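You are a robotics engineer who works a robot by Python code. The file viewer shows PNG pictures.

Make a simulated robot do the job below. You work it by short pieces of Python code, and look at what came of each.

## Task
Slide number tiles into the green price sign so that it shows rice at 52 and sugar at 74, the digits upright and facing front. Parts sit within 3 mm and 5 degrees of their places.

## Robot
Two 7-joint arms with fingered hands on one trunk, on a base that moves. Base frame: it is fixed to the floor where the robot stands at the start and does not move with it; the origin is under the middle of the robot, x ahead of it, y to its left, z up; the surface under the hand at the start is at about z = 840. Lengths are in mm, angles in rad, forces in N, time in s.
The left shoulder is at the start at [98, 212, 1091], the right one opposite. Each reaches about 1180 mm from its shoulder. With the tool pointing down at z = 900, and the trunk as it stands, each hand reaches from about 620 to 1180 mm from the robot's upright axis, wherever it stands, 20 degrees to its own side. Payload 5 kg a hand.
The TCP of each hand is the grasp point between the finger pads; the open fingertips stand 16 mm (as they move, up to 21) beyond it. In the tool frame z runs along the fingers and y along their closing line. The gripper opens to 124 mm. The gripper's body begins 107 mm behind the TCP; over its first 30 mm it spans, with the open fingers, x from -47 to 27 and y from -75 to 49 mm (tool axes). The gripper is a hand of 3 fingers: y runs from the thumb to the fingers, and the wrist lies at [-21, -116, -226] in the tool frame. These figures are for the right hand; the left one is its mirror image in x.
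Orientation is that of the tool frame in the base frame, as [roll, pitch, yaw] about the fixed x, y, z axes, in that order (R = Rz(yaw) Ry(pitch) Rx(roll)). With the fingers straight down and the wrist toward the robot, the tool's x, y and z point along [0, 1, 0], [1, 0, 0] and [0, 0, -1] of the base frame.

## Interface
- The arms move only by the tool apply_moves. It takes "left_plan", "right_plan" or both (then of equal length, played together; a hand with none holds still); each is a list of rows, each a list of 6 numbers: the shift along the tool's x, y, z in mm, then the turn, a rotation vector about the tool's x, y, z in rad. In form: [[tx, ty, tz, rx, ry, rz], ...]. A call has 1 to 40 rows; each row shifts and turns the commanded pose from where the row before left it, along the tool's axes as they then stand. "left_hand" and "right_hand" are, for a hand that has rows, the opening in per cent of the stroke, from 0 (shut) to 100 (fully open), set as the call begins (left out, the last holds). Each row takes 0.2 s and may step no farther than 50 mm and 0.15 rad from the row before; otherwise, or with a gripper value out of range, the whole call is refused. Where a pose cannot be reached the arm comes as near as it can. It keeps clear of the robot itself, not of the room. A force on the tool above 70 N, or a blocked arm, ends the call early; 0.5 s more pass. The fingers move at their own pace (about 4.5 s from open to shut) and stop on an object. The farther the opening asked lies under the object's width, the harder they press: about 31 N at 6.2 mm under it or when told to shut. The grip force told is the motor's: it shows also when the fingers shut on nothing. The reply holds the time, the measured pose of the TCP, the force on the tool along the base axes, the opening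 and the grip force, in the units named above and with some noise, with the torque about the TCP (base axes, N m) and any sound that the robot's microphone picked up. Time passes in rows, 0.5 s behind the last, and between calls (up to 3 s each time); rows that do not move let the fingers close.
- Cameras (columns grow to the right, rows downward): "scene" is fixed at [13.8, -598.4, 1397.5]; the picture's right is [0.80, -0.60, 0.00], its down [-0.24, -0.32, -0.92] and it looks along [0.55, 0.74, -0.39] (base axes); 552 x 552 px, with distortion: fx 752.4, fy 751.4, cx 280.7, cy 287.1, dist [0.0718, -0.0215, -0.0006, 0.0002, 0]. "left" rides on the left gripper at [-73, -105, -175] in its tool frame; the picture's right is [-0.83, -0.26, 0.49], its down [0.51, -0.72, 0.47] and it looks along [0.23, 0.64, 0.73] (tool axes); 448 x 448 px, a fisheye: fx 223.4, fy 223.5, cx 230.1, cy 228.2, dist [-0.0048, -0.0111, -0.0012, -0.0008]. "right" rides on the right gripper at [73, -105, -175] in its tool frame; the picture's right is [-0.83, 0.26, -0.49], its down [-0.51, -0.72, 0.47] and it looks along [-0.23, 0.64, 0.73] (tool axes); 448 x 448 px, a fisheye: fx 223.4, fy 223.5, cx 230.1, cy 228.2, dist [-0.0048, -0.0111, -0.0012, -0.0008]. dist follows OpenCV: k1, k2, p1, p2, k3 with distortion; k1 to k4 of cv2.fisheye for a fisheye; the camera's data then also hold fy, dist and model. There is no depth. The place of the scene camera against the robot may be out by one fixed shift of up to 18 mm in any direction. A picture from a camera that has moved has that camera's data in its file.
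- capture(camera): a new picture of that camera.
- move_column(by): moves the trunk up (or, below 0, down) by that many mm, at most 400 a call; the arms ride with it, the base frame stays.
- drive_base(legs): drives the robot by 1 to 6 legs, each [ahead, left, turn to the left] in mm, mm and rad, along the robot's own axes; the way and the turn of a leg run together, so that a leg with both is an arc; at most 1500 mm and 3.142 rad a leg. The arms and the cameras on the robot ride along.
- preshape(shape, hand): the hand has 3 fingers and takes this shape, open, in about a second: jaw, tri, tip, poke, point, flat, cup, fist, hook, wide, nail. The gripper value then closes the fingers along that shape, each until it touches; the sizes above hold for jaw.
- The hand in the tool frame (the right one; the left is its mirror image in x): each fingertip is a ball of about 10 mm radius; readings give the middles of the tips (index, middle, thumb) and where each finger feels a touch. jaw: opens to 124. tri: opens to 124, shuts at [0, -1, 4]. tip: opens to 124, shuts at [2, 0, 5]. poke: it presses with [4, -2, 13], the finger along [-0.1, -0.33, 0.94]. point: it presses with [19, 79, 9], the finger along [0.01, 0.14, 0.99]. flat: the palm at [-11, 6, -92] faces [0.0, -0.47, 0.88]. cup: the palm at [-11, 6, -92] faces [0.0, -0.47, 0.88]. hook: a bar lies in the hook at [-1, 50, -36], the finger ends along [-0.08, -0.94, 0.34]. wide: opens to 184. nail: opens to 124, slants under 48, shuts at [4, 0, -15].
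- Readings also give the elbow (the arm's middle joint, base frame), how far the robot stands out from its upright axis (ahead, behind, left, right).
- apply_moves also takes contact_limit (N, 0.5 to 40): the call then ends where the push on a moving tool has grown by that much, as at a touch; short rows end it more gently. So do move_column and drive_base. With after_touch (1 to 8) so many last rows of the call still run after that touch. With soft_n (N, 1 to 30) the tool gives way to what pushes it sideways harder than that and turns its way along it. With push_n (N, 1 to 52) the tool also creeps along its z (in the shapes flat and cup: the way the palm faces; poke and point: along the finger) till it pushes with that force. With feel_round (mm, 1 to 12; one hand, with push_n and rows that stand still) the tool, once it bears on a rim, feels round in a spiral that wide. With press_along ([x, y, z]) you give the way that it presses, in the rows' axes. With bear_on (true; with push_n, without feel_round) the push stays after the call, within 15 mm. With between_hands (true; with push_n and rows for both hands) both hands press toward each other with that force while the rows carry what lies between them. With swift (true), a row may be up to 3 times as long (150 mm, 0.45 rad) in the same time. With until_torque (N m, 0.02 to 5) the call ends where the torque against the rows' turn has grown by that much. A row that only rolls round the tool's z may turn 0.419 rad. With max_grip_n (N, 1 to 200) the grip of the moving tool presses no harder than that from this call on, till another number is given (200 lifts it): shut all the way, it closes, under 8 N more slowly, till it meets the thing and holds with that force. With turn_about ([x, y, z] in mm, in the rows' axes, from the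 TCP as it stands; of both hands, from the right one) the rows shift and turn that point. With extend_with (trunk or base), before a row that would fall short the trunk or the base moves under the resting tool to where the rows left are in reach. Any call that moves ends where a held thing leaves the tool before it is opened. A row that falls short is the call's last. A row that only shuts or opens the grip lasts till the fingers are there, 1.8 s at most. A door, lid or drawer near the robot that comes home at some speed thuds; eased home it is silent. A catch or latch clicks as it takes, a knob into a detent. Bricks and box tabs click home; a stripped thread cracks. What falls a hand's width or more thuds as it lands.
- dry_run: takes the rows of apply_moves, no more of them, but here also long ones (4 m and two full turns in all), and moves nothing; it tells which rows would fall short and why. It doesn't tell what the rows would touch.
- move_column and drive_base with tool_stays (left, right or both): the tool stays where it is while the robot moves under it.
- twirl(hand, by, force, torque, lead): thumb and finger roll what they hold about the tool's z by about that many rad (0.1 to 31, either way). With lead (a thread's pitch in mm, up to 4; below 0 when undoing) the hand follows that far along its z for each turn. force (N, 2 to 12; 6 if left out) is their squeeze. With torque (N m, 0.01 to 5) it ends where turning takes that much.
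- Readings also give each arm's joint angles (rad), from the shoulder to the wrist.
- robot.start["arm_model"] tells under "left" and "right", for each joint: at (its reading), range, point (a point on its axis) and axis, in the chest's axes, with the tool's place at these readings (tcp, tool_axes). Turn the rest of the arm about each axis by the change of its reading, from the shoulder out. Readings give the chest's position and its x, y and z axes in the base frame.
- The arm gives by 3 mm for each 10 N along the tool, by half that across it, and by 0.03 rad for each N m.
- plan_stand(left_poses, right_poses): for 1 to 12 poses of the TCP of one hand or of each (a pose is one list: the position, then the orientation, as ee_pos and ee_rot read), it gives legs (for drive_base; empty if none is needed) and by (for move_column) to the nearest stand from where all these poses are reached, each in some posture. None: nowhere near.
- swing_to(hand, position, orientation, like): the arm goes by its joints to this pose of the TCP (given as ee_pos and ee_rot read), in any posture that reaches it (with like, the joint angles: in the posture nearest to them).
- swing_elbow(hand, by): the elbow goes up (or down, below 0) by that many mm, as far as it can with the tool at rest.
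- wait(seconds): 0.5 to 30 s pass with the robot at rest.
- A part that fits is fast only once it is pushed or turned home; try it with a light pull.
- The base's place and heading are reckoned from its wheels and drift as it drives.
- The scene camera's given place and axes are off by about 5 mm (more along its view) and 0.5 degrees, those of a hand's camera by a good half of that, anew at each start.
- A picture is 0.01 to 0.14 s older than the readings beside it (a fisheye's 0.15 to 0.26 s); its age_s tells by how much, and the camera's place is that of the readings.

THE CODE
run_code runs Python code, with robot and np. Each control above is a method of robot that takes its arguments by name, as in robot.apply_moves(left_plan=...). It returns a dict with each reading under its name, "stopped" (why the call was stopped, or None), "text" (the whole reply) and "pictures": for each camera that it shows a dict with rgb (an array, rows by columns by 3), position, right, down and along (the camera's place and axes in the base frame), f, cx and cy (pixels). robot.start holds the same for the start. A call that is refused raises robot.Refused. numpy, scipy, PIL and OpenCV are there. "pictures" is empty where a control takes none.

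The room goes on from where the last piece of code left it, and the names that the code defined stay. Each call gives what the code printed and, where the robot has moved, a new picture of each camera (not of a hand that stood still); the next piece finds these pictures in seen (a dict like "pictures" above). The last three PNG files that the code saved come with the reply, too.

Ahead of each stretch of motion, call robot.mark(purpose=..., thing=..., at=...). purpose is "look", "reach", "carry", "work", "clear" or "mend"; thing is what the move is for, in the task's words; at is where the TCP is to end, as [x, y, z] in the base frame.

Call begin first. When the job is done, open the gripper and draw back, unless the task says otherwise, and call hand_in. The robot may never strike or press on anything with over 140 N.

Request:
begin()

```text
The code runs in /workdir/runs/start0.
clock: 0.0
left_ee_pos: [748.2, 294.6, 1122.8]
left_ee_rot: [-3.141, 0.001, 1.572]
left_force: [0.7, -0.2, -0.1]
left_ft_torque: [0.01, 0.02, -0.05]
left_gripper_width: 123.5
left_gripper_force: 0.1
left_shape: jaw
left_fingertips: [[-9.3, 70.4, 4.0], [15.8, 71.3, 5.0], [0.9, -72.7, 1.9]]
left_joint angles: [1.855, 0.737, -0.452, 1.876, 0.967, -2.011, 0.599]
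left_elbow: [451.7, 522.3, 998.8]
right_ee_pos: [697.1, -327.5, 1191.0]
right_ee_rot: [-3.141, 0.001, 1.571]
right_force: [-0.1, -0.4, -0.4]
right_ft_torque: [0.03, -0.03, 0.01]
right_gripper_width: 123.5
right_gripper_force: 0.0
right_shape: jaw
right_fingertips: [[8.9, 70.7, 3.8], [-15.4, 71.8, 4.7], [0.1, -71.5, 1.7]]
right_joint angles: [2.1, 0.946, -0.654, 1.892, -1.895, 1.943, -2.45]
right_elbow: [394.2, -589.2, 1091.9]
trunk travel left (down, up): [-280.0, 283.0]
robot x, y, heading: [2.6, 0.0, -0.003]
stands out: [845.0, 297.0, 618.0, 684.0]
chest position: [82.0, 0.7, 1103.4]
chest axes: [[0.81, 0.0, -0.5864], [0.0, 1.0, 0.0], [0.5864, 0.0, 0.81]]
at 0 s; pictures: scene, right, left
```

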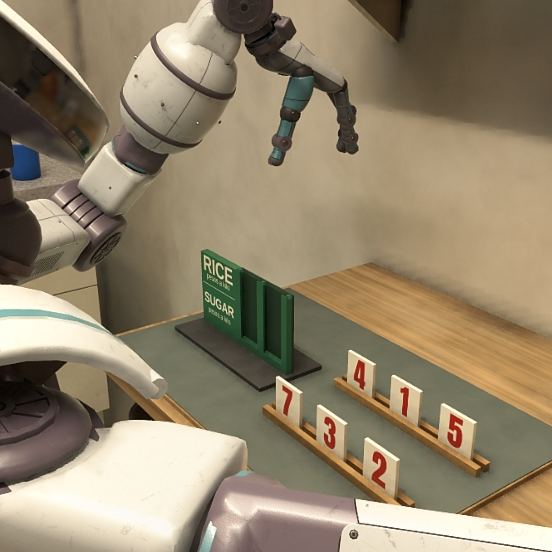

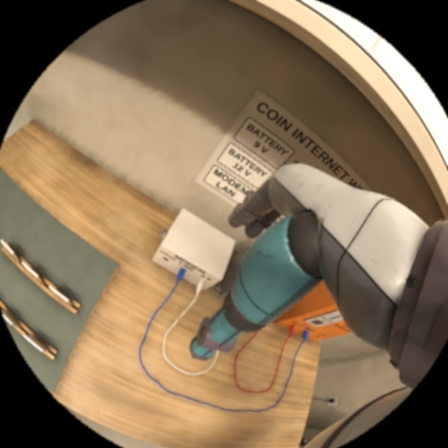

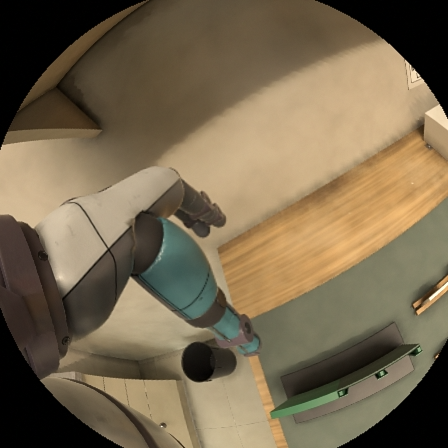

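```python
import numpy as np, cv2
from PIL import Image
print(robot.start.keys())
print(robot.start['text'])
P=robot.start['pictures']
for k,v in P.items():
    print(k,{a:(b if a!='rgb' else b.shape) for a,b in v.items()})
print(robot.start['arm_model'])
def crop(p,box,s,name):
    im=Image.fromarray(p['rgb']).crop(box); im=im.resize((int(im.width*s),int(im.height*s)),Image.BICUBIC); im.save(name)
crop(P['scene'],(160,230,340,410),6,'a.png')
crop(P['scene'],(250,330,510,520),4,'b.png')
crop(P['left'],(250,270,448,448),5,'c.png')
```

```text
dict_keys(['stopped', 'text', 'clock', 'left_ee_pos', 'left_ee_rot', 'left_force', 'left_ft_torque', 'left_gripper_width', 'left_gripper_force', 'left_shape', 'left_fingertips', 'left_joint angles', 'left_elbow', 'right_ee_pos', 'right_ee_rot', 'right_force', 'right_ft_torque', 'right_gripper_width', 'right_gripper_force', 'right_shape', 'right_fingertips', 'right_joint angles', 'right_elbow', 'trunk travel left (down, up)', 'robot x, y, heading', 'stands out', 'chest position', 'chest axes', 'pictures', 'arm_model'])
clock: 0.0
left_ee_pos: [748.2, 294.6, 1122.8]
left_ee_rot: [-3.141, 0.001, 1.572]
left_force: [0.7, -0.2, -0.1]
left_ft_torque: [0.01, 0.02, -0.05]
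left_gripper_width: 123.5
left_gripper_force: 0.1
left_shape: jaw
left_fingertips: [[-9.3, 70.4, 4.0], [15.8, 71.3, 5.0], [0.9, -72.7, 1.9]]
left_joint angles: [1.855, 0.737, -0.452, 1.876, 0.967, -2.011, 0.599]
left_elbow: [451.7, 522.3, 998.8]
right_ee_pos: [697.1, -327.5, 1191.0]
right_ee_rot: [-3.141, 0.001, 1.571]
right_force: [-0.1, -0.4, -0.4]
right_ft_torque: [0.03, -0.03, 0.01]
right_gripper_width: 123.5
right_gripper_force: 0.0
right_shape: jaw
right_fingertips: [[8.9, 70.7, 3.8], [-15.4, 71.8, 4.7], [0.1, -71.5, 1.7]]
right_joint angles: [2.1, 0.946, -0.654, 1.892, -1.895, 1.943, -2.45]
right_elbow: [394.2, -589.2, 1091.9]
trunk travel left (down, up): [-280.0, 283.0]
robot x, y, heading: [2.6, 0.0, -0.003]
stands out: [845.0, 297.0, 618.0, 684.0]
chest position: [82.0, 0.7, 1103.4]
chest axes: [[0.81, 0.0, -0.5864], [0.0, 1.0, 0.0], [0.5864, 0.0, 0.81]]
scene {'position': array([  13.8, -598.4, 1397.5]), 'right': array([ 0.8002, -0.5998,  0.    ]), 'down': array([-0.2363, -0.3153, -0.9191]), 'along': array([ 0.5512,  0.7354, -0.3941]), 'f': 752.4, 'cx': 280.7, 'cy': 287.1, 'fy': 751.4, 'dist': array([ 0.0718, -0.0215, -0.0006,  0.0002,  0.    ]), 'model': 'radial', 'age_s': 0.071, 'rgb': (552, 552, 3)}
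right {'position': array([ 591. , -253.8, 1365.8]), 'right': array([ 0.2618, -0.8299,  0.4927]), 'down': array([-0.7221, -0.5071, -0.4704]), 'along': array([ 0.6403, -0.2327, -0.7321]), 'f': 223.4, 'cx': 230.1, 'cy': 228.2, 'fy': 223.5, 'dist': array([-0.0048, -0.0111, -0.0012, -0.0008]), 'model': 'fisheye', 'age_s': 0.252, 'rgb': (448, 448, 3)}
left {'position': array([ 643.6,  221.3, 1296. ]), 'right': array([-0.2621, -0.8296, -0.493 ]), 'down': array([-0.7217,  0.5076, -0.4706]), 'along': array([ 0.6407,  0.2324, -0.7318]), 'f': 223.4, 'cx': 230.1, 'cy': 228.2, 'fy': 223.5, 'dist': array([-0.0048, -0.0111, -0.0012, -0.0008]), 'model': 'fisheye', 'age_s': 0.251, 'rgb': (448, 448, 3)}
{'left': {'at': [1.85563, 0.73688, -0.45169, 1.87675, 0.96691, -2.0101, 0.59935], 'range': [[-1.15192, 2.96706], [-0.40143, 2.56563], [-2.56563, 2.56563], [0.03491, 2.51327], [-2.86234, 2.86234], [-2.00713, 2.00713], [-3.00197, 3.00197]], 'point': [[20.0, 127.9, 0.0], [20.0, 211.7, 0.0], [122.0, 308.2, 29.9], [361.1, 521.6, 133.5], [359.3, 468.9, 269.5], [303.3, 315.6, 521.5], [355.8, 315.6, 505.3]], 'axis': [[0.0, -1.0, 0.0], [-0.2809, 0.0, 0.9597], [-0.7108, -0.6719, -0.2081], [0.7028, -0.6664, -0.249], [0.1867, 0.5106, -0.8393], [-0.1659, -0.8257, -0.5392], [-0.9558, 0.0, 0.2941]], 'slides': [False, False, False, False, False, False, False], 'tcp': [529.3, 294.2, 406.7], 'tool_axes': [[0.0, 1.0, 0.0], [0.8101, 0.0, 0.5863], [0.5863, 0.0, -0.8101]]}, 'right': {'at': [2.10033, 0.94649, -0.65397, 1.89194, -1.89525, 1.94185, -2.45131], 'range': [[-1.15192, 2.96706], [-0.40143, 2.56563], [-2.56563, 2.56563], [0.03491, 2.51327], [-2.86234, 2.86234], [-2.00713, 2.00713], [-3.00197, 3.00197]], 'point': [[20.0, -128.0, 0.0], [20.0, -211.7, 0.0], [92.4, -328.2, 42.4], [262.2, -587.2, 174.8], [260.6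, -526.9, 307.5], [219.9, -348.7, 545.8], [272.5, -348.7, 529.6]], 'axis': [[0.0, -1.0, 0.0], [0.5051, 0.0, -0.8631], [0.5044, -0.8114, 0.2952], [-0.8631, -0.4639, 0.1997], [-0.1354, 0.5935, 0.7933], [-0.1861, 0.7712, -0.6087], [0.956, -0.0008, -0.2933]], 'slides': [False, False, False, False, False, False, False], 'tcp': [446.0, -327.5, 431.2], 'tool_axes': [[0.0008, 1.0, 0.0001], [0.8096, -0.0007, 0.587], [0.587, -0.0004, -0.8096]]}}
at 0 s; pictures: a.png, b.png, c.png
```

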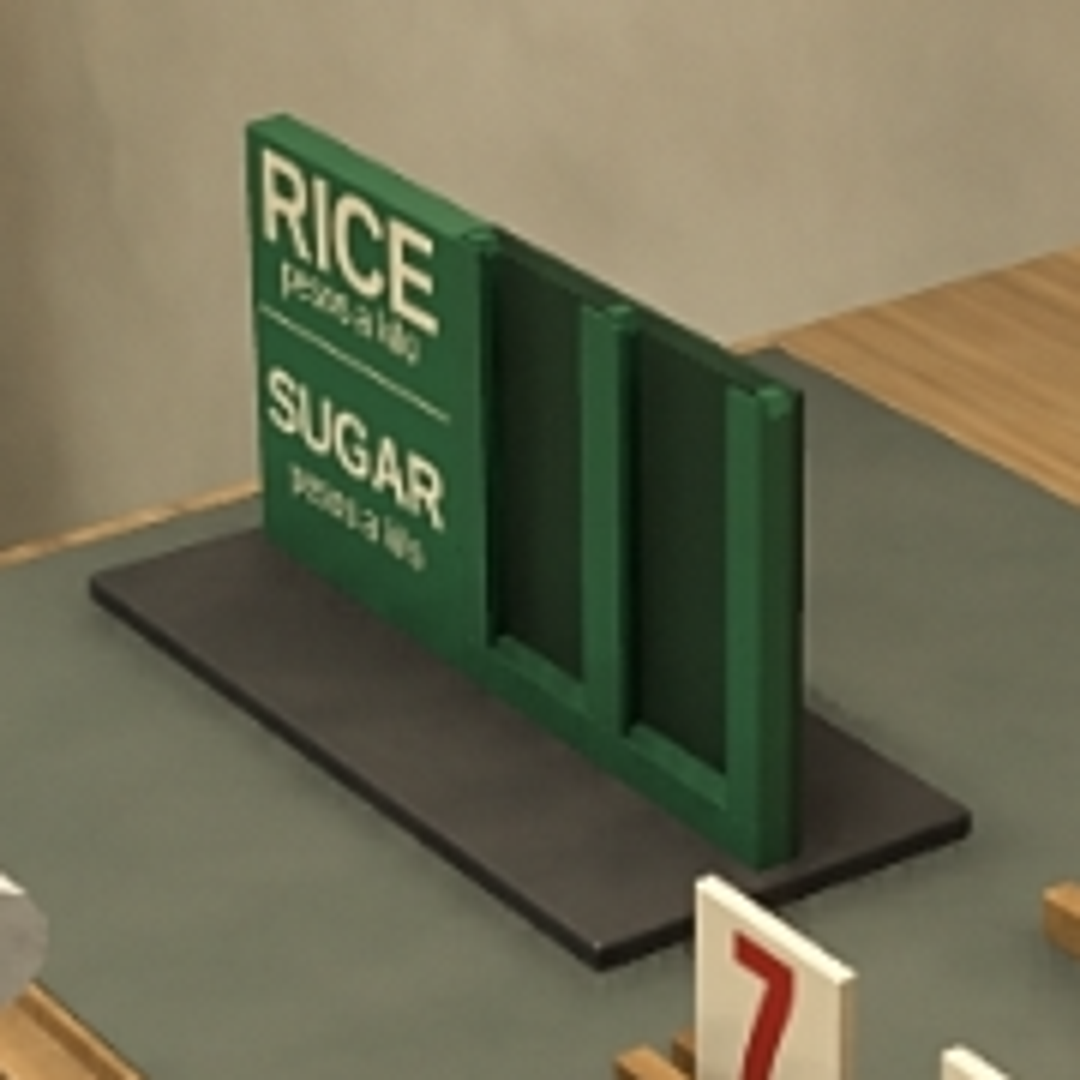

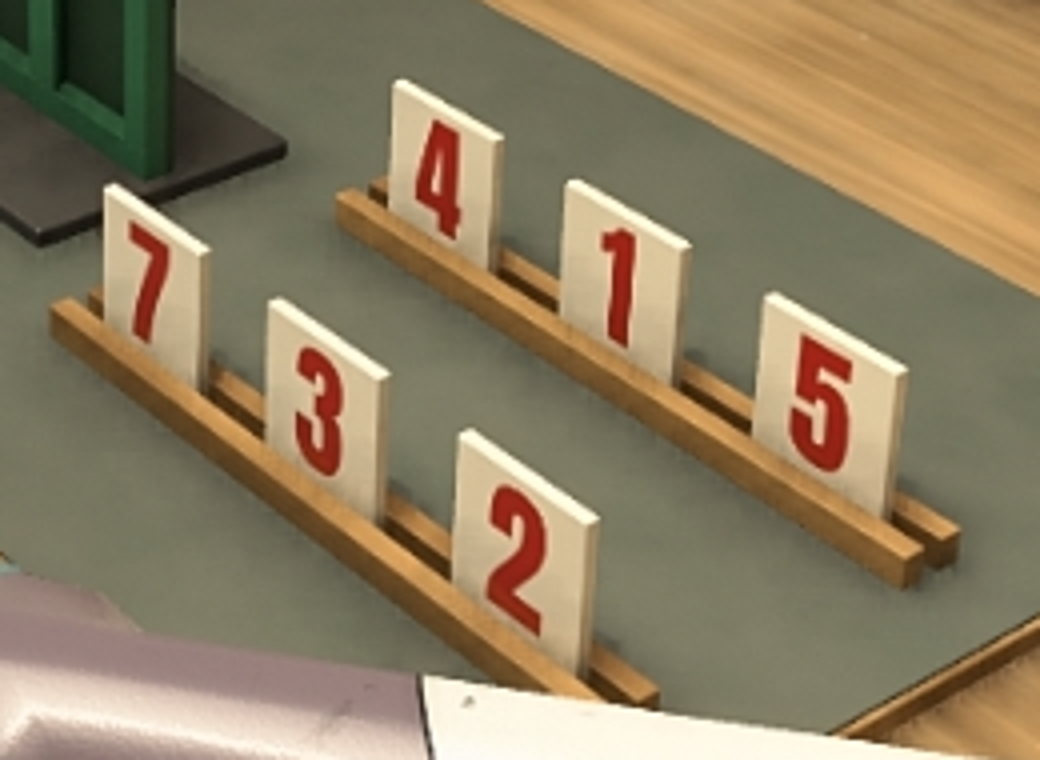

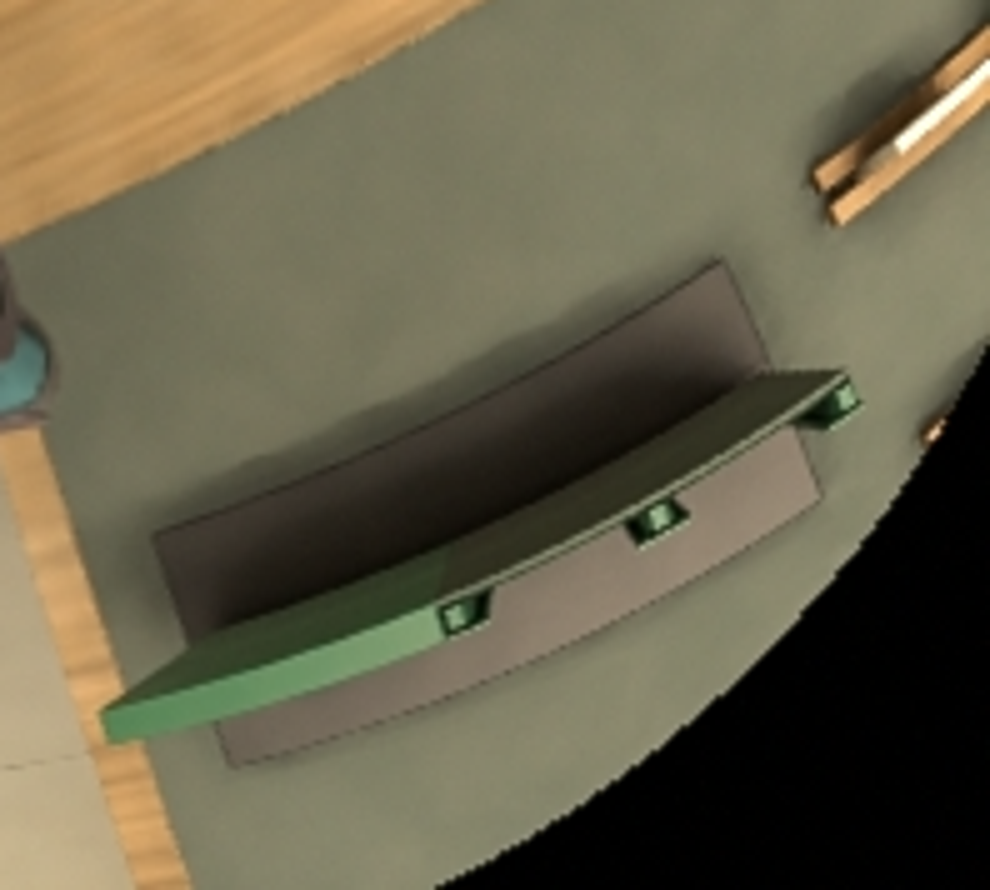

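```python
from scipy.spatial.transform import Rotation as Rot
from scipy.optimize import least_squares
def Kof(p): return np.array([[p['f'],0,p['cx']],[0,p['fy'],p['cy']],[0,0,1.]])
def Rof(p):
    M=np.array([p['right'],p['down'],p['along']],float).T
    u,s,vt=np.linalg.svd(M); return u@vt
def ray(p,uv):
    uv=np.array(uv,float).reshape(-1,1,2)
    if p['model']=='fisheye':
        x=(uv[:,0,0]-p['cx'])/p['f']; y=(uv[:,0,1]-p['cy'])/p['fy']; td=np.hypot(x,y); th=td.copy(); k=p['dist']
        for i in range(20):
            th=td/(1+k[0]*th**2+k[1]*th**4+k[2]*th**6+k[3]*th**8)
        d=np.stack([np.sin(th)*x/td,np.sin(th)*y/td,np.cos(th)],1)
    else:
        n=cv2.undistortPoints(uv,Kof(p),np.array(p['dist'])).reshape(-1,2)
        d=np.c_[n,np.ones(len(n))]; d/=np.linalg.norm(d,axis=1)[:,None]
    d=d@Rof(p).T
    return d[0] if len(d)==1 else d
def proj(p,X):
    X=np.array(X,float); sh=X.shape; X=X.reshape(-1,3)
    c=(X-p['position'])@Rof(p); k=p['dist']
    if p['model']=='fisheye':
        r=np.hypot(c[:,0],c[:,1])+1e-9; th=np.arctan2(r,c[:,2]); td=th*(1+k[0]*th**2+k[1]*th**4+k[2]*th**6+k[3]*th**8)
        x=td*c[:,0]/r; y=td*c[:,1]/r
    else:
        a=c[:,0]/c[:,2]; b=c[:,1]/c[:,2]; r2=a*a+b*b; g=1+k[0]*r2+k[1]*r2**2+k[4]*r2**3
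        x=a*g+2*k[2]*a*b+k[3]*(r2+2*a*a); y=b*g+k[2]*(r2+2*b*b)+2*k[3]*a*b
    return np.stack([p['f']*x+p['cx'],p['fy']*y+p['cy']],1).reshape(sh[:-1]+(2,))
def onz(p,uv,z):
    d=ray(p,uv); return p['position']+d*(z-p['position'][2])/d[2]
def tri(*obs):
    A=np.zeros((3,3)); b=np.zeros(3)
    for p,uv in obs:
        d=ray(p,uv); M=np.eye(3)-np.outer(d,d); A+=M; b+=M@p['position']
    X=np.linalg.solve(A,b)
    return X.round(1),[round(float(np.linalg.norm(np.cross(ray(p,uv),X-p['position']))),1) for p,uv in obs]
def avgcap(cam,n=4):
    ps=[robot.capture(camera=cam)['pictures'][cam] for i in range(n)]
    p=dict(ps[-1]); p['rgb']=np.mean([q['rgb'].astype(float) for q in ps],0).round().astype(np.uint8)
    for k in ['position','right','down','along']: p[k]=np.mean([q[k] for q in ps],0)
    return p
np.set_printoptions(suppress=True,precision=3,linewidth=160)
S0,L0,R0=P['scene'],P['left'],P['right']
def ua(x,y): return (160+(x+.5)/6-.5,230+(y+.5)/6-.5)
def ub(x,y): return (250+(x+.5)/4-.5,330+(y+.5)/4-.5)
def uc(x,y): return (250+(x+.5)/5-.5,270+(y+.5)/5-.5)
print('sign top left front',tri((S0,ua(246,124)),(L0,uc(110,743))))
print('sign top left back',tri((S0,ua(283,113)),(L0,uc(101,712))))
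print('sign top right back',tri((S0,ua(803,390)),(L0,uc(846,371))))
print('base front left',tri((S0,ua(90,580)),(L0,uc(232,768))))
print('base front right',tri((S0,ua(598,950)),(L0,uc(821,495))))
print('base back right',tri((S0,ua(971,813)),(L0,uc(721,260))))
print('rack2 left front top',tri((S0,ub(336,195)),(L0,uc(840,226))))
print('tile4 top left',tri((S0,ub(400,81)),(L0,uc(897,146))))
crop(R0,(0,220,130,400),6,'a.png')
```

```text
sign top left front (array([579.3, 359.9, 984.7]), [3.4, 3.4])
sign top left back (array([590.1, 358.9, 985.7]), [3.5, 3.5])
sign top right back (array([589. , 139.8, 985.3]), [0.3, 0.3])
base front left (array([530.2, 369.7, 863.1]), [2.8, 2.8])
base front right (array([528.5, 134.6, 862.8]), [1.7, 1.7])
base back right (array([635.5, 132.9, 863.6]), [0.1, 0.1])
rack2 left front top (array([618.7,  87.1, 868.6]), [0.6, 0.6])
tile4 top left (array([631.1,  70.5, 916.3]), [0.8, 0.8])
at 0 s; pictures: a.png
```

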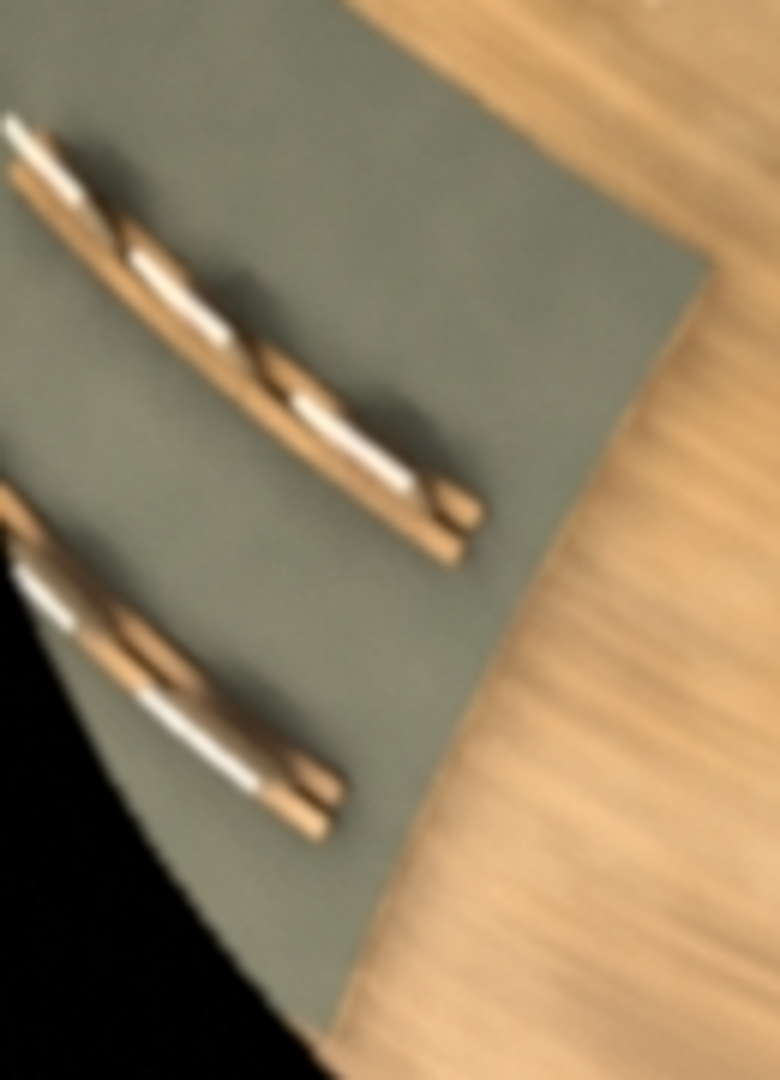

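```python
def ur(x,y): return (0+(x+.5)/6-.5,220+(y+.5)/6-.5)
for n,s,r in [('4L',(400,82),(6,120)),('4R',(499,138),(82,205)),('1L',(573,182),(133,255)),('1R',(687,245),(230,342)),('5L',(771,295),(295,398)),('5R',(903,371),(412,487)),('3R',(384,375),(73,626)),('2L',(466,432),(142,692)),('2R',(594,520),(257,790)),('rack2 fr',(906,560),(455,569)),('rack2 br',(960,528),(487,508))]:
    print(n,tri((S0,ub(*s)),(R0,ur(*r))))
S1=avgcap('scene',8); L1=avgcap('left',8); R1=avgcap('right',8)
print(S1['position'],L1['position'],R1['position'])
crop(S1,(230,255,310,335),12,'a.png')
crop(L1,(325,330,435,410),10,'b.png')
```

```text
4L (array([624.2,  63.4, 922.2]), [1.2, 1.2])
4R (array([622. ,  12.1, 923.6]), [0.2, 0.2])
1L (array([622.5, -18.8, 922.6]), [2.0, 2.0])
1R (array([621.7, -68.6, 923.5]), [1.2, 1.2])
5L (array([ 621.5, -100.3,  922.7]), [2.7, 2.7])
5R (array([ 620.7, -149.7,  922.7]), [2.4, 2.4])
3R (array([504.4, -64.2, 921.3]), [1.2, 1.2])
2L (array([503.8, -97.5, 921.4]), [2.1, 2.1])
2R (array([ 502.6, -146.7,  922. ]), [2.5, 2.5])
rack2 fr (array([ 607.9, -166.3,  874.5]), [3.1, 3.1])
rack2 br (array([ 633.2, -165.6,  873.5]), [2.4, 2.4])
[  13.8 -598.4 1397.5] [ 643.6  221.3 1296. ] [ 591.  -253.8 1365.8]
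at 0 s; pictures: a.png, b.png
```

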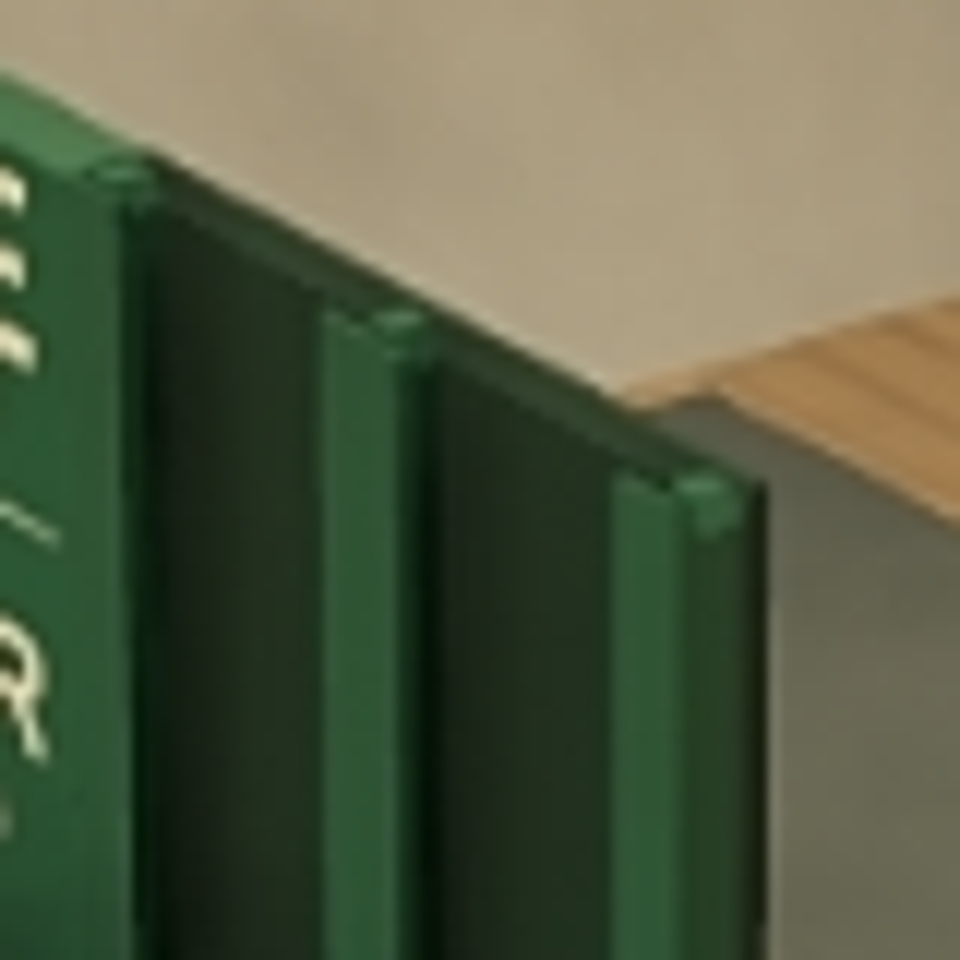

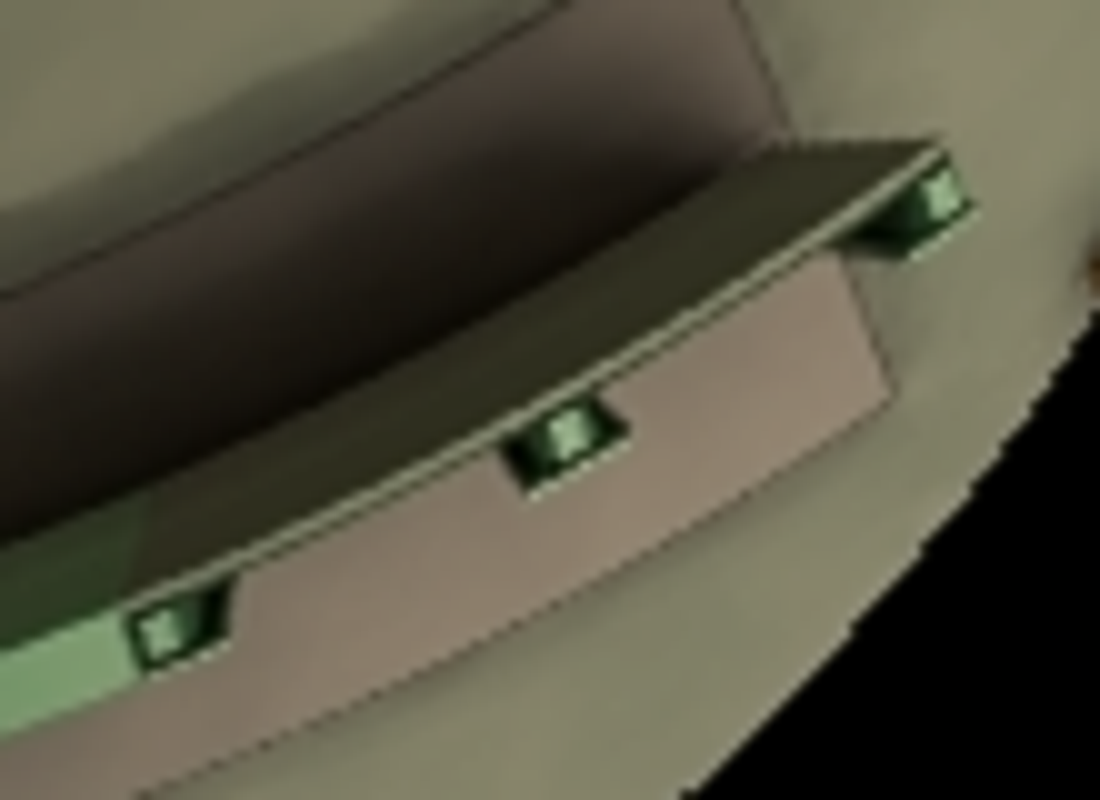

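```python
print(tri((L0,uc(897,146)),(R0,ur(6,120))))
obs={
'stlf':[('S',ua(246,124)),('L',uc(110,743))],
'stlb':[('S',ua(283,113)),('L',uc(101,712))],
'strb':[('S',ua(803,390)),('L',uc(846,371))],
'bfl':[('S',ua(90,580)),('L',uc(232,768))],
'bfr':[('S',ua(598,950)),('L',uc(821,495))],
'bbr':[('S',ua(971,813)),('L',uc(721,260))],
'r2lf':[('S',ub(336,195)),('L',uc(840,226)),('R',ur(8,178))],
'4L':[('S',ub(400,82)),('L',uc(897,146)),('R',ur(6,120))]}
for n,s,r in [('4R',(499,138),(82,205)),('1L',(573,182),(133,255)),('1R',(687,245),(230,342)),('5L',(771,295),(295,398)),('5R',(903,371),(412,487)),('3R',(384,375),(73,626)),('2L',(466,432),(142,692)),('2R',(594,520),(257,790)),('r2fr',(906,560),(455,569)),('r2br',(960,528),(487,508))]:
    obs[n]=[('S',ub(*s)),('R',ur(*r))]
def adj(p,v):
    q=dict(p); R=Rot.from_rotvec(v[3:6]).as_matrix()
    q['position']=p['position']+v[:3]
    for k in ['right','down','along']: q[k]=R@p[k]
    return q
base={'S':S0,'L':L0,'R':R0}
names=list(obs)
X0=np.array([tri(*[(base[c],uv) for c,uv in obs[n]])[0] for n in names])
def res(v):
    cams={c:adj(base[c],v[6*i:6*i+6]) for i,c in enumerate('SLR')}
    X=dict(zip(names,v[18:].reshape(-1,3))); r=[]
    for n in names:
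        for c,uv in obs[n]: r+=list((proj(cams[c],X[n])-uv)/0.5)
    r+=list(v[0:3]/10)+list(v[3:6]/0.006)+list(v[6:9]/2)+list(v[9:12]/0.004)+list(v[12:15]/2)+list(v[15:18]/0.004)
    for g in [['stlf','stlb','strb'],['bfl','bfr','bbr'],['r2lf','r2fr','r2br'],['4L','4R','1L','1R','5L','5R','3R','2L','2R']]:
        z=np.array([X[n][2] for n in g]); r+=list((z-z.mean())/0.3)
    return np.array(r)
s=least_squares(res,np.r_[np.zeros(18),X0.ravel()],x_scale='jac')
print(s.cost,s.x[:18].reshape(3,6))
for n,X in zip(names,s.x[18:].reshape(-1,3)): print(n,X.round(1))
Sa=adj(S1,s.x[:6]); zt=s.x[18:].reshape(-1,3)[names.index('4L')][2]
for n,uv in [('7L',(110,186)),('7R',(206,251)),('3L',(274,300))]: print(n,onz(Sa,ub(*uv),zt))
```

```text
(array([627.3,  70.4, 914. ]), [3.1, 3.1])
10.480682414102219 [[ -2.078   6.734 -10.841   0.001  -0.     -0.005]
 [ -1.681   0.539   1.853   0.      0.002   0.001]
 [  1.764  -0.808  -1.419  -0.002  -0.003  -0.001]]
stlf [577.5 361.6 978.5]
stlb [588.5 361.2 978.5]
strb [585.6 138.  978.6]
bfl [528.1 370.6 857.6]
bfr [524.6 133.3 857.6]
bbr [632.8 131.8 857.5]
r2lf [615.4  85.5 862.6]
4L [627.8  68.6 910.7]
4R [626.   18.4 910.9]
1L [626.  -14.5 910.8]
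1R [625.3 -63.8 910.9]
5L [624.7 -97.  910.8]
5R [ 623.5 -146.7  910.8]
3R [505.4 -60.9 910.8]
2L [504.8 -94.8 910.8]
2R [ 503.7 -144.2  910.9]
r2fr [ 610.6 -163.9  862.6]
r2br [ 635.4 -163.3  862.6]
7L [507.595  70.709 910.728]
7R [507.229  21.84  910.728]
3L [505.962 -11.784 910.728]
at 0 s; pictures: none, as the robot has not moved
```

```python
from PIL import ImageDraw
La=adj(L1,s.x[6:12]); Ra=adj(R1,s.x[12:18]); v0=s.x[:18].copy()
def rect(p,O,ex,ey,xr,yr,sc,name=None,step=10,gain=1.0):
    xs=np.arange(xr[0],xr[1],1/sc); ys=np.arange(yr[1],yr[0],-1/sc)
    XX,YY=np.meshgrid(xs,ys)
    W=np.array(O)+XX[...,None]*np.array(ex)+YY[...,None]*np.array(ey)
    uv=proj(p,W).astype(np.float32)
    im=cv2.remap(p['rgb'],uv[...,0],uv[...,1],cv2.INTER_CUBIC)
    im=np.clip(255*(im/255.)**(1/gain),0,255).astype(np.uint8)
    I=Image.fromarray(im); d=ImageDraw.Draw(I)
    for x in range(int(np.ceil(xr[0]/step))*step,int(xr[1]),step):
        px=(x-xr[0])*sc; d.line([px,0,px,8],fill=(255,255,0)); d.text((px+2,8),str(x),fill=(255,255,0))
        for y in range(int(np.ceil(yr[0]/step))*step,int(yr[1]),step):
            py=(yr[1]-y)*sc; d.ellipse([px-1,py-1,px+1,py+1],fill=(255,255,0))
    for y in range(int(np.ceil(yr[0]/step))*step,int(yr[1]),step):
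        py=(yr[1]-y)*sc; d.line([0,py,8,py],fill=(255,255,0)); d.text((10,py-5),str(y),fill=(255,255,0))
    if name: I.save(name)
    return I
a=-0.014
eu=np.array([np.sin(a),-np.cos(a),0]); en=np.array([np.cos(a),np.sin(a),0])
rect(Sa,[574.6,138,0],eu,[0,0,1],(-135,20),(845,995),7,'a.png',gain=1.5)
rect(La,[574.6,138,978.5],eu,en,(-135,15),(-20,30),8,'b.png',gain=1.5)
rect(Sa,[621.3,-122,0],eu,[0,0,1],(-45,55),(835,925),9,'c.png')
rot=[np.pi,0,np.pi/2]
poses=[[507,46,905]+rot,[627,43,905]+rot,[624,-122,905]+rot,[504,-120,905]+rot,[581,222,1050]+rot,[580,168,1050]+rot,[581,222,995]+rot,[504,-120,1000]+rot,[507,46,1040]+rot]
print(robot.plan_stand(left_poses=poses))
```

```text
{'stopped': None, 'text': 'legs: [[0.0, 75.0, 0.0]]\nby: 0.0', 'legs': [[0.0, 75.0, 0.0]], 'by': 0.0, 'pictures': {}}
at 0 s; pictures: scene, a.png, b.png, c.png
```

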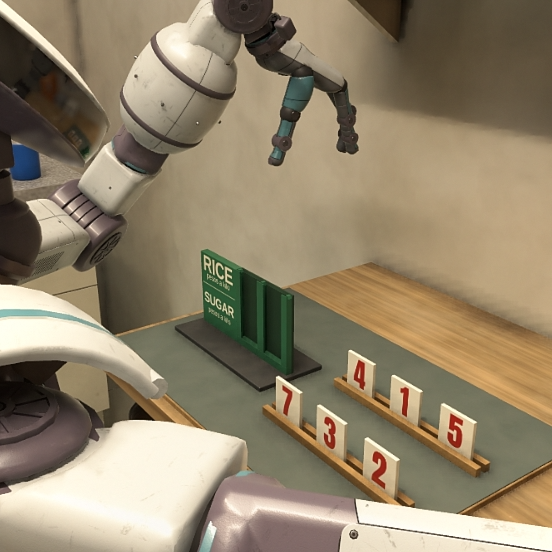

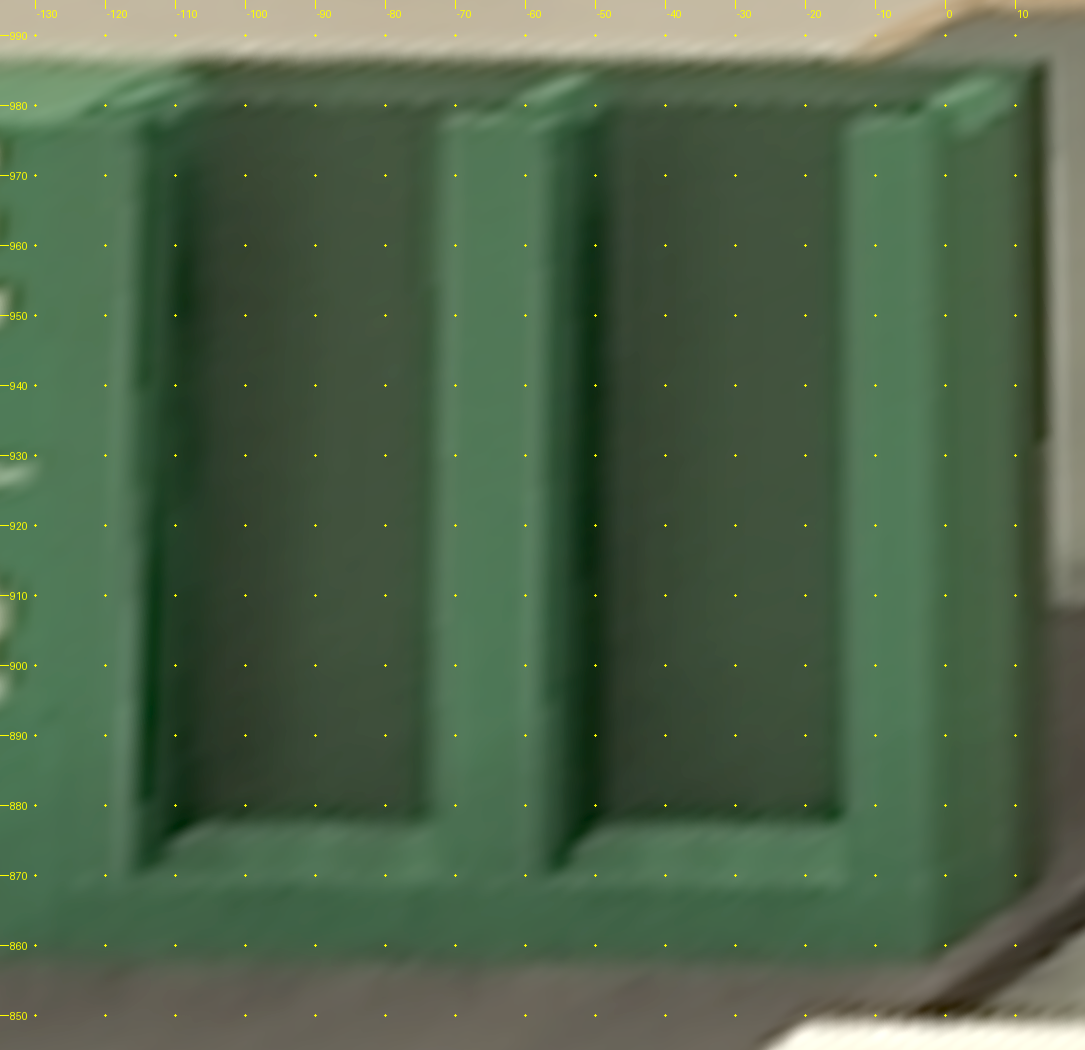

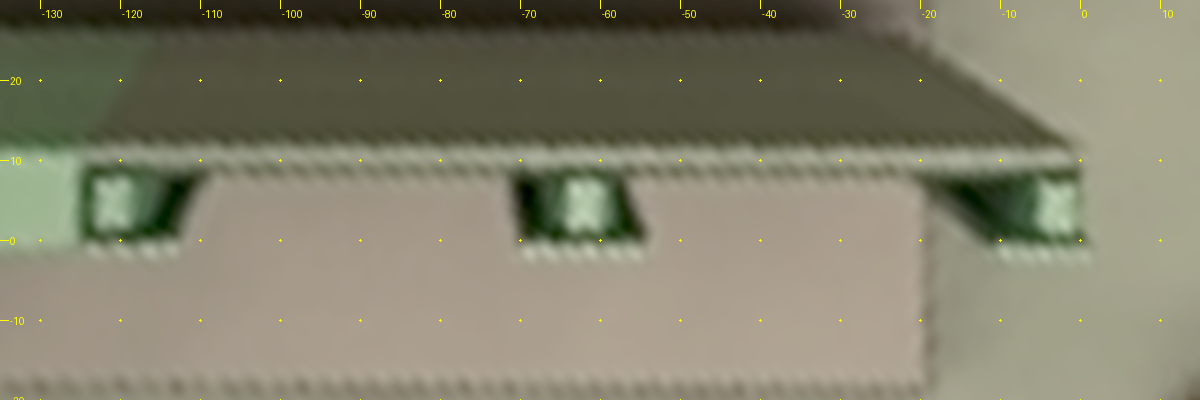

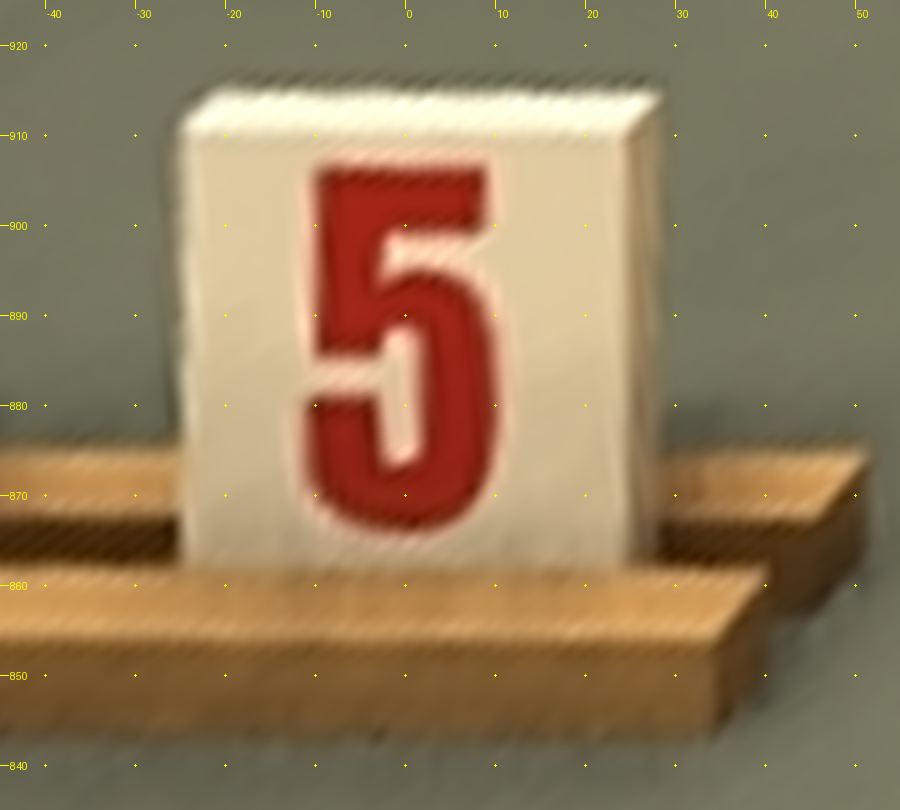

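```python
AM=robot.start['arm_model']
def fk(side,q,cpos,cax):
    m=AM[side]; R=np.eye(3); t=np.zeros(3); pts=[]
    for i in range(7):
        p=np.array(m['point'][i]); ax=np.array(m['axis'][i]); ax/=np.linalg.norm(ax)
        pts.append(R@p+t)
        Ri=Rot.from_rotvec(ax*(q[i]-m['at'][i])).as_matrix()
        t=t+R@(p-Ri@p); R=R@Ri
    C=np.array(cax).T
    return C@(R@np.array(m['tcp'])+t)+cpos, C@R@np.array(m['tool_axes']).T, np.array(pts)@C.T+cpos
st=robot.start
cpos=np.array(st['chest position']); cax=np.array(st['chest axes'])
print(fk('left',st['left_joint angles'],cpos,cax))
RD=np.array([[0,1,0],[1,0,0],[0,0,-1.]]).T
def ik(side,pos,R,cpos,cax,q0):
    rg=np.array(AM[side]['range'])
    def f(q):
        p,Rr,_=fk(side,q,cpos,cax)
        marg=np.minimum(q-rg[:,0],rg[:,1]-q)
        return np.r_[p-pos,300*Rot.from_matrix(Rr@R.T).as_rotvec(),0.3*(q-q0),3*np.maximum(0,0.25-marg)]
    r=least_squares(f,np.clip(q0,rg[:,0]+1e-3,rg[:,1]-1e-3),bounds=(rg[:,0],rg[:,1]))
    q=r.x; return q,np.linalg.norm(r.fun[:6]),np.minimum(q-rg[:,0],rg[:,1]-q).min(),fk(side,q,cpos,cax)[2][3]
for d in [(0,0,0),(0,0,120),(-150,0,0),(-150,0,120)]:
    print(d)
    for ps in poses:
        q,e,m,el=ik('left',np.array(ps[:3]),RD,cpos+d,cax,np.array(st['left_joint angles']))
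        print('  ',ps[:3],q.round(2),round(e,1),round(m,2),el.round())
def Rmat(rpy): return Rot.from_euler('xyz',rpy).as_matrix()
def longrows(p0,R0_,wps):
    rows=[]; p=np.array(p0,float); R=R0_
    for w,Rw in wps:
        rows.append(list(R.T@(np.array(w)-p))+list(Rot.from_matrix(R.T@Rw).as_rotvec())); p=np.array(w,float); R=Rw
    return [[float(x) for x in r] for r in rows]
path=[[581,200,1060],[507,46,1000],[507,46,905],[507,46,1040],[581,228,1050],[581,228,995],[581,200,1040],[627,43,1000],[627,43,905],[624,-122,1000],[624,-122,905],[504,-120,1000],[504,-120,905]]
print(robot.dry_run(left_plan=longrows(st['left_ee_pos'],Rmat(st['left_ee_rot']),[(w,RD) for w in path]))['text'])
```

```text
(array([ 749.231,  295.218, 1121.741]), array([[-0.   ,  1.   , -0.002],
       [ 1.   ,  0.   ,  0.001],
       [ 0.001, -0.002, -1.   ]]), array([[  98.2  ,  128.6  , 1091.672],
       [  98.2  ,  212.4  , 1091.672],
       [ 198.32 ,  308.913, 1056.019],
       [ 452.687,  522.336,  999.568],
       [ 531.154,  469.682, 1110.682],
       [ 633.96 ,  316.447, 1347.513],
       [ 666.892,  316.485, 1303.534]]))
(0, 0, 0)
   [507, 46, 905] [ 2.59  0.68 -1.81  2.51  1.17 -1.51  1.87] 19.5 0.0 [ 466.  485. 1234.]
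   [627, 43, 905] [ 1.98  0.69 -1.24  2.31  0.91 -1.78  1.43] 0.0 0.21 [ 481.  492. 1020.]
   [624, -122, 905] [ 2.16  0.34 -1.45  2.11  0.95 -1.78  1.67] 0.0 0.23 [ 562.  336. 1080.]
   [504, -120, 905] [ 2.36  0.27 -1.59  2.34  1.12 -1.78  2.02] 0.0 0.17 [ 563.  307. 1165.]
   [581, 222, 1050] [ 2.07  1.09 -0.9   2.38  1.31 -1.78  1.14] 0.0 0.14 [ 345.  624. 1083.]
   [580, 168, 1050] [ 2.21  0.99 -1.07  2.38  1.31 -1.78  1.28] 0.0 0.13 [ 387.  595. 1114.]
   [581, 222, 995] [ 1.85  1.08 -0.8   2.43  1.19 -1.77  1.13] 0.0 0.09 [ 338.  623. 1031.]
   [504, -120, 1000] [ 2.51  0.29 -1.47  2.29  1.33 -1.78  1.96] 0.0 0.22 [ 543.  316. 1239.]
   [507, 46, 1040] [ 2.49  0.72 -1.33  2.48  1.41 -1.78  1.71] 0.0 0.04 [ 462.  501. 1211.]
(0, 0, 120)
   [507, 46, 905] [ 2.13  0.7  -1.75  2.51  0.76 -1.66  1.83] 14.5 0.0 [ 487.  492. 1178.]
   [627, 43, 905] [ 1.59  0.66 -1.12  2.29  0.58 -1.77  1.29] 0.0 0.22 [434. 480. 997.]
   [624, -122, 905] [ 1.88  0.34 -1.46  2.1   0.66 -1.78  1.6 ] 0.0 0.22 [ 540.  337. 1072.]
   [504, -120, 905] [ 2.13  0.27 -1.73  2.32  0.83 -1.79  2.03] 0.0 0.19 [ 568.  304. 1176.]
   [581, 222, 1050] [ 1.57  1.05 -0.67  2.47  1.02 -1.77  1.09] 0.0 0.05 [ 323.  617. 1084.]
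   [580, 168, 1050] [ 1.8   0.98 -0.94  2.47  1.01 -1.77  1.25] 0.0 0.04 [ 374.  594. 1119.]
   [581, 222, 995] [ 1.33  0.99 -0.56  2.48  0.86 -1.76  1.02] 0.0 0.03 [ 301.  603. 1021.]
   [504, -120, 1000] [ 2.31  0.27 -1.62  2.34  1.06 -1.78  2.03] 0.0 0.17 [ 566.  305. 1264.]
   [507, 46, 1040] [ 2.62  0.68 -1.8   2.51  1.21 -1.5   1.86] 17.8 0.0 [ 460.  487. 1366.]
(-150, 0, 0)
   [507, 46, 905] [ 1.93  0.68 -1.18  2.24  0.88 -1.78  1.34] 0.0 0.23 [ 331.  486. 1000.]
   [627, 43, 905] [ 1.77  0.52 -0.95  1.93  0.71 -1.77  1.02] 0.0 0.24 [348. 425. 932.]
   [624, -122, 905] [ 1.92  0.26 -1.16  1.76  0.7  -1.77  1.21] 0.0 0.23 [405. 301. 976.]
   [504, -120, 905] [ 2.11  0.34 -1.4   2.05  0.91 -1.78  1.58] 0.0 0.23 [ 410.  338. 1059.]
   [581, 222, 1050] [ 1.96  0.88 -0.84  2.02  1.09 -1.77  0.9 ] 0.0 0.24 [ 271.  564. 1039.]
   [580, 168, 1050] [ 2.05  0.81 -0.95  2.03  1.09 -1.77  1.  ] 0.0 0.23 [ 298.  539. 1059.]
   [581, 222, 995] [ 1.79  0.86 -0.75  2.07  0.99 -1.77  0.87] 0.0 0.24 [262. 559. 984.]
   [504, -120, 1000] [ 2.3   0.34 -1.37  2.01  1.1  -1.78  1.57] 0.0 0.23 [ 408.  337. 1146.]
   [507, 46, 1040] [ 2.26  0.68 -1.22  2.16  1.18 -1.78  1.36] 0.0 0.23 [ 340.  486. 1130.]
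(-150, 0, 120)
   [507, 46, 905] [ 1.53  0.62 -1.03  2.22  0.55 -1.77  1.18] 0.0 0.24 [279. 466. 974.]
   [627, 43, 905] [ 1.48  0.46 -0.84  1.92  0.46 -1.69  0.9 ] 0.0 0.31 [296. 402. 940.]
   [624, -122, 905] [ 1.58  0.19 -1.    1.75  0.37 -1.75  1.04] 0.0 0.26 [348. 272. 952.]
   [504, -120, 905] [ 1.82  0.33 -1.37  2.04  0.61 -1.78  1.49] 0.0 0.23 [ 381.  336. 1045.]
   [581, 222, 1050] [ 1.58  0.81 -0.63  2.1   0.85 -1.76  0.82] 0.0 0.25 [ 246.  544. 1035.]
   [580, 168, 1050] [ 1.69  0.77 -0.78  2.1   0.84 -1.77  0.94] 0.0 0.24 [ 277.  526. 1057.]
   [581, 222, 995] [ 1.42  0.76 -0.55  2.11  0.73 -1.74  0.76] 0.0 0.27 [225. 530. 982.]
   [504, -120, 1000] [ 2.06  0.34 -1.4   2.05  0.85 -1.78  1.57] 0.0 0.23 [ 408.  338. 1154.]
   [507, 46, 1040] [ 1.97  0.68 -1.18  2.23  0.91 -1.78  1.35] 0.0 0.23 [ 334.  487. 1136.]
left hand would fall short: row 3, 4 (row 3: joint 4 at its end (1 is at the shoulder); short by 95.0 mm and 0.0 rad; another posture of the arm reaches the last pose; with extend_with the robot looks for a place from which the rows are in reach)
left fingertips at the last pose, as now bent (base frame): [[575.0, -129.0, 900.0], [575.0, -104.0, 899.0], [432.0, -120.0, 902.0]]
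at 0 s; pictures: scene
```

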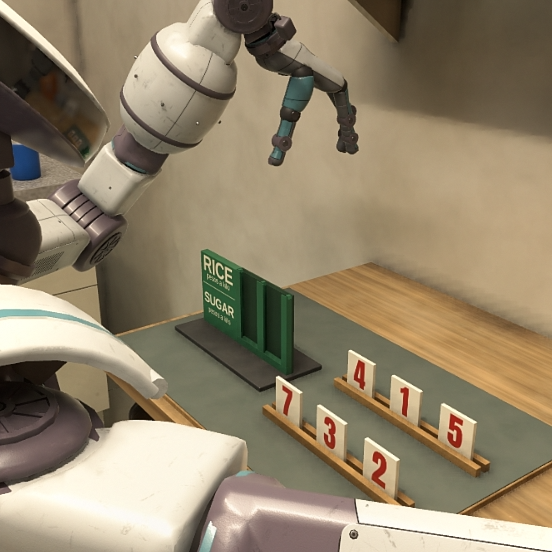

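```python
for uv in [(113,337),(140,400),(165,422),(200,424),(107,374),(370,263)]: print(uv,onz(Sa,uv,849))
robot.mark(purpose='reach',thing='number tile 7',at=[598,295,1123])
r=robot.drive_base(legs=[[-150,0,0]])
print(r['text'])
```

```text
(113, 337) [440.824 410.733 849.   ]
(140, 400) [387.485 217.291 849.   ]
(165, 422) [388.111 150.251 849.   ]
(200, 424) [421.131 119.171 849.   ]
(107, 374) [382.876 308.809 849.   ]
(370, 263) [982.795 400.419 849.   ]
clock: 1.9
left_ee_pos: [607.5, 293.5, 1122.0]
left_ee_rot: [-3.141, 0.001, 1.57]
left_force: [0.3, 0.4, -0.1]
left_ft_torque: [-0.01, 0.04, 0.0]
left_gripper_width: 123.5
left_gripper_force: 0.1
left_shape: jaw
left_fingertips: [[-9.3, 70.4, 4.0], [15.8, 71.3, 5.0], [0.9, -72.7, 1.9]]
left_joint angles: [1.855, 0.737, -0.452, 1.876, 0.967, -2.011, 0.599]
left_elbow: [310.3, 517.9, 998.1]
right_ee_pos: [552.0, -328.2, 1189.8]
right_ee_rot: [3.141, -0.001, 1.567]
right_force: [1.1, 0.5, 0.1]
right_ft_torque: [0.03, 0.02, 0.01]
right_gripper_width: 123.5
right_gripper_force: 0.1
right_shape: jaw
right_fingertips: [[8.9, 70.7, 3.8], [-15.4, 71.8, 4.7], [0.1, -71.5, 1.7]]
right_joint angles: [2.1, 0.946, -0.654, 1.892, -1.895, 1.941, -2.45]
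right_elbow: [250.2, -588.0, 1092.1]
trunk travel left (down, up): [-280.0, 283.0]
robot x, y, heading: [-142.6, -1.9, -0.007]
stands out: [845.0, 296.0, 618.0, 684.0]
chest position: [-61.9, 1.3, 1103.3]
chest axes: [[0.8096, -0.0017, -0.587], [0.0021, 1.0, 0.0], [0.587, -0.0013, 0.8096]]
at 2 s; pictures: scene, right, left
```

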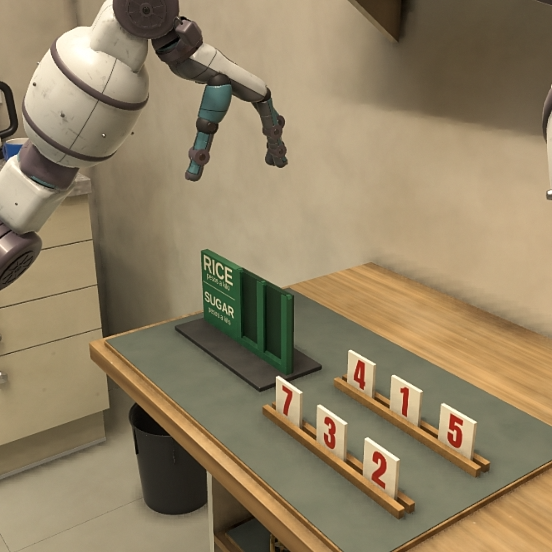

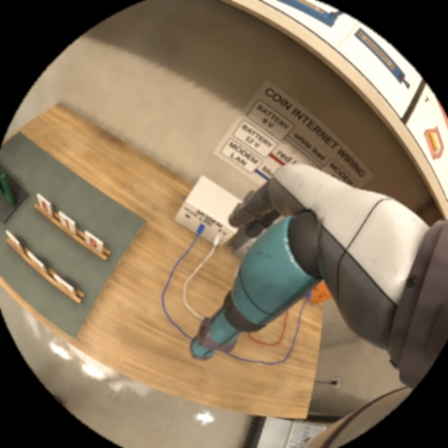

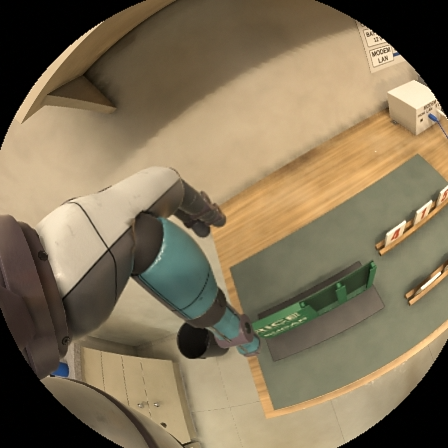

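```python
last=r
S2=avgcap('scene',8); L2=avgcap('left',8); R2=avgcap('right',8)
print(S2['position'],L2['position'],R2['position'])
crop(L2,(240,180,448,390),5,'a.png')
L2a=adj(L2,v0[6:12])
rect(L2a,[574.6,138,978.5],eu,en,(-135,15),(-20,30),8,'b.png',gain=1.5)
rect(L2a,[0,0,910.8],[0,-1,0],[1,0,0],(-110,80),(480,660),5,'c.png')
```

```text
[  13.8 -598.4 1397.5] [ 499.6  221.5 1297.1] [ 446.8 -254.8 1366. ]
at 2 s; pictures: a.png, b.png, c.png
```

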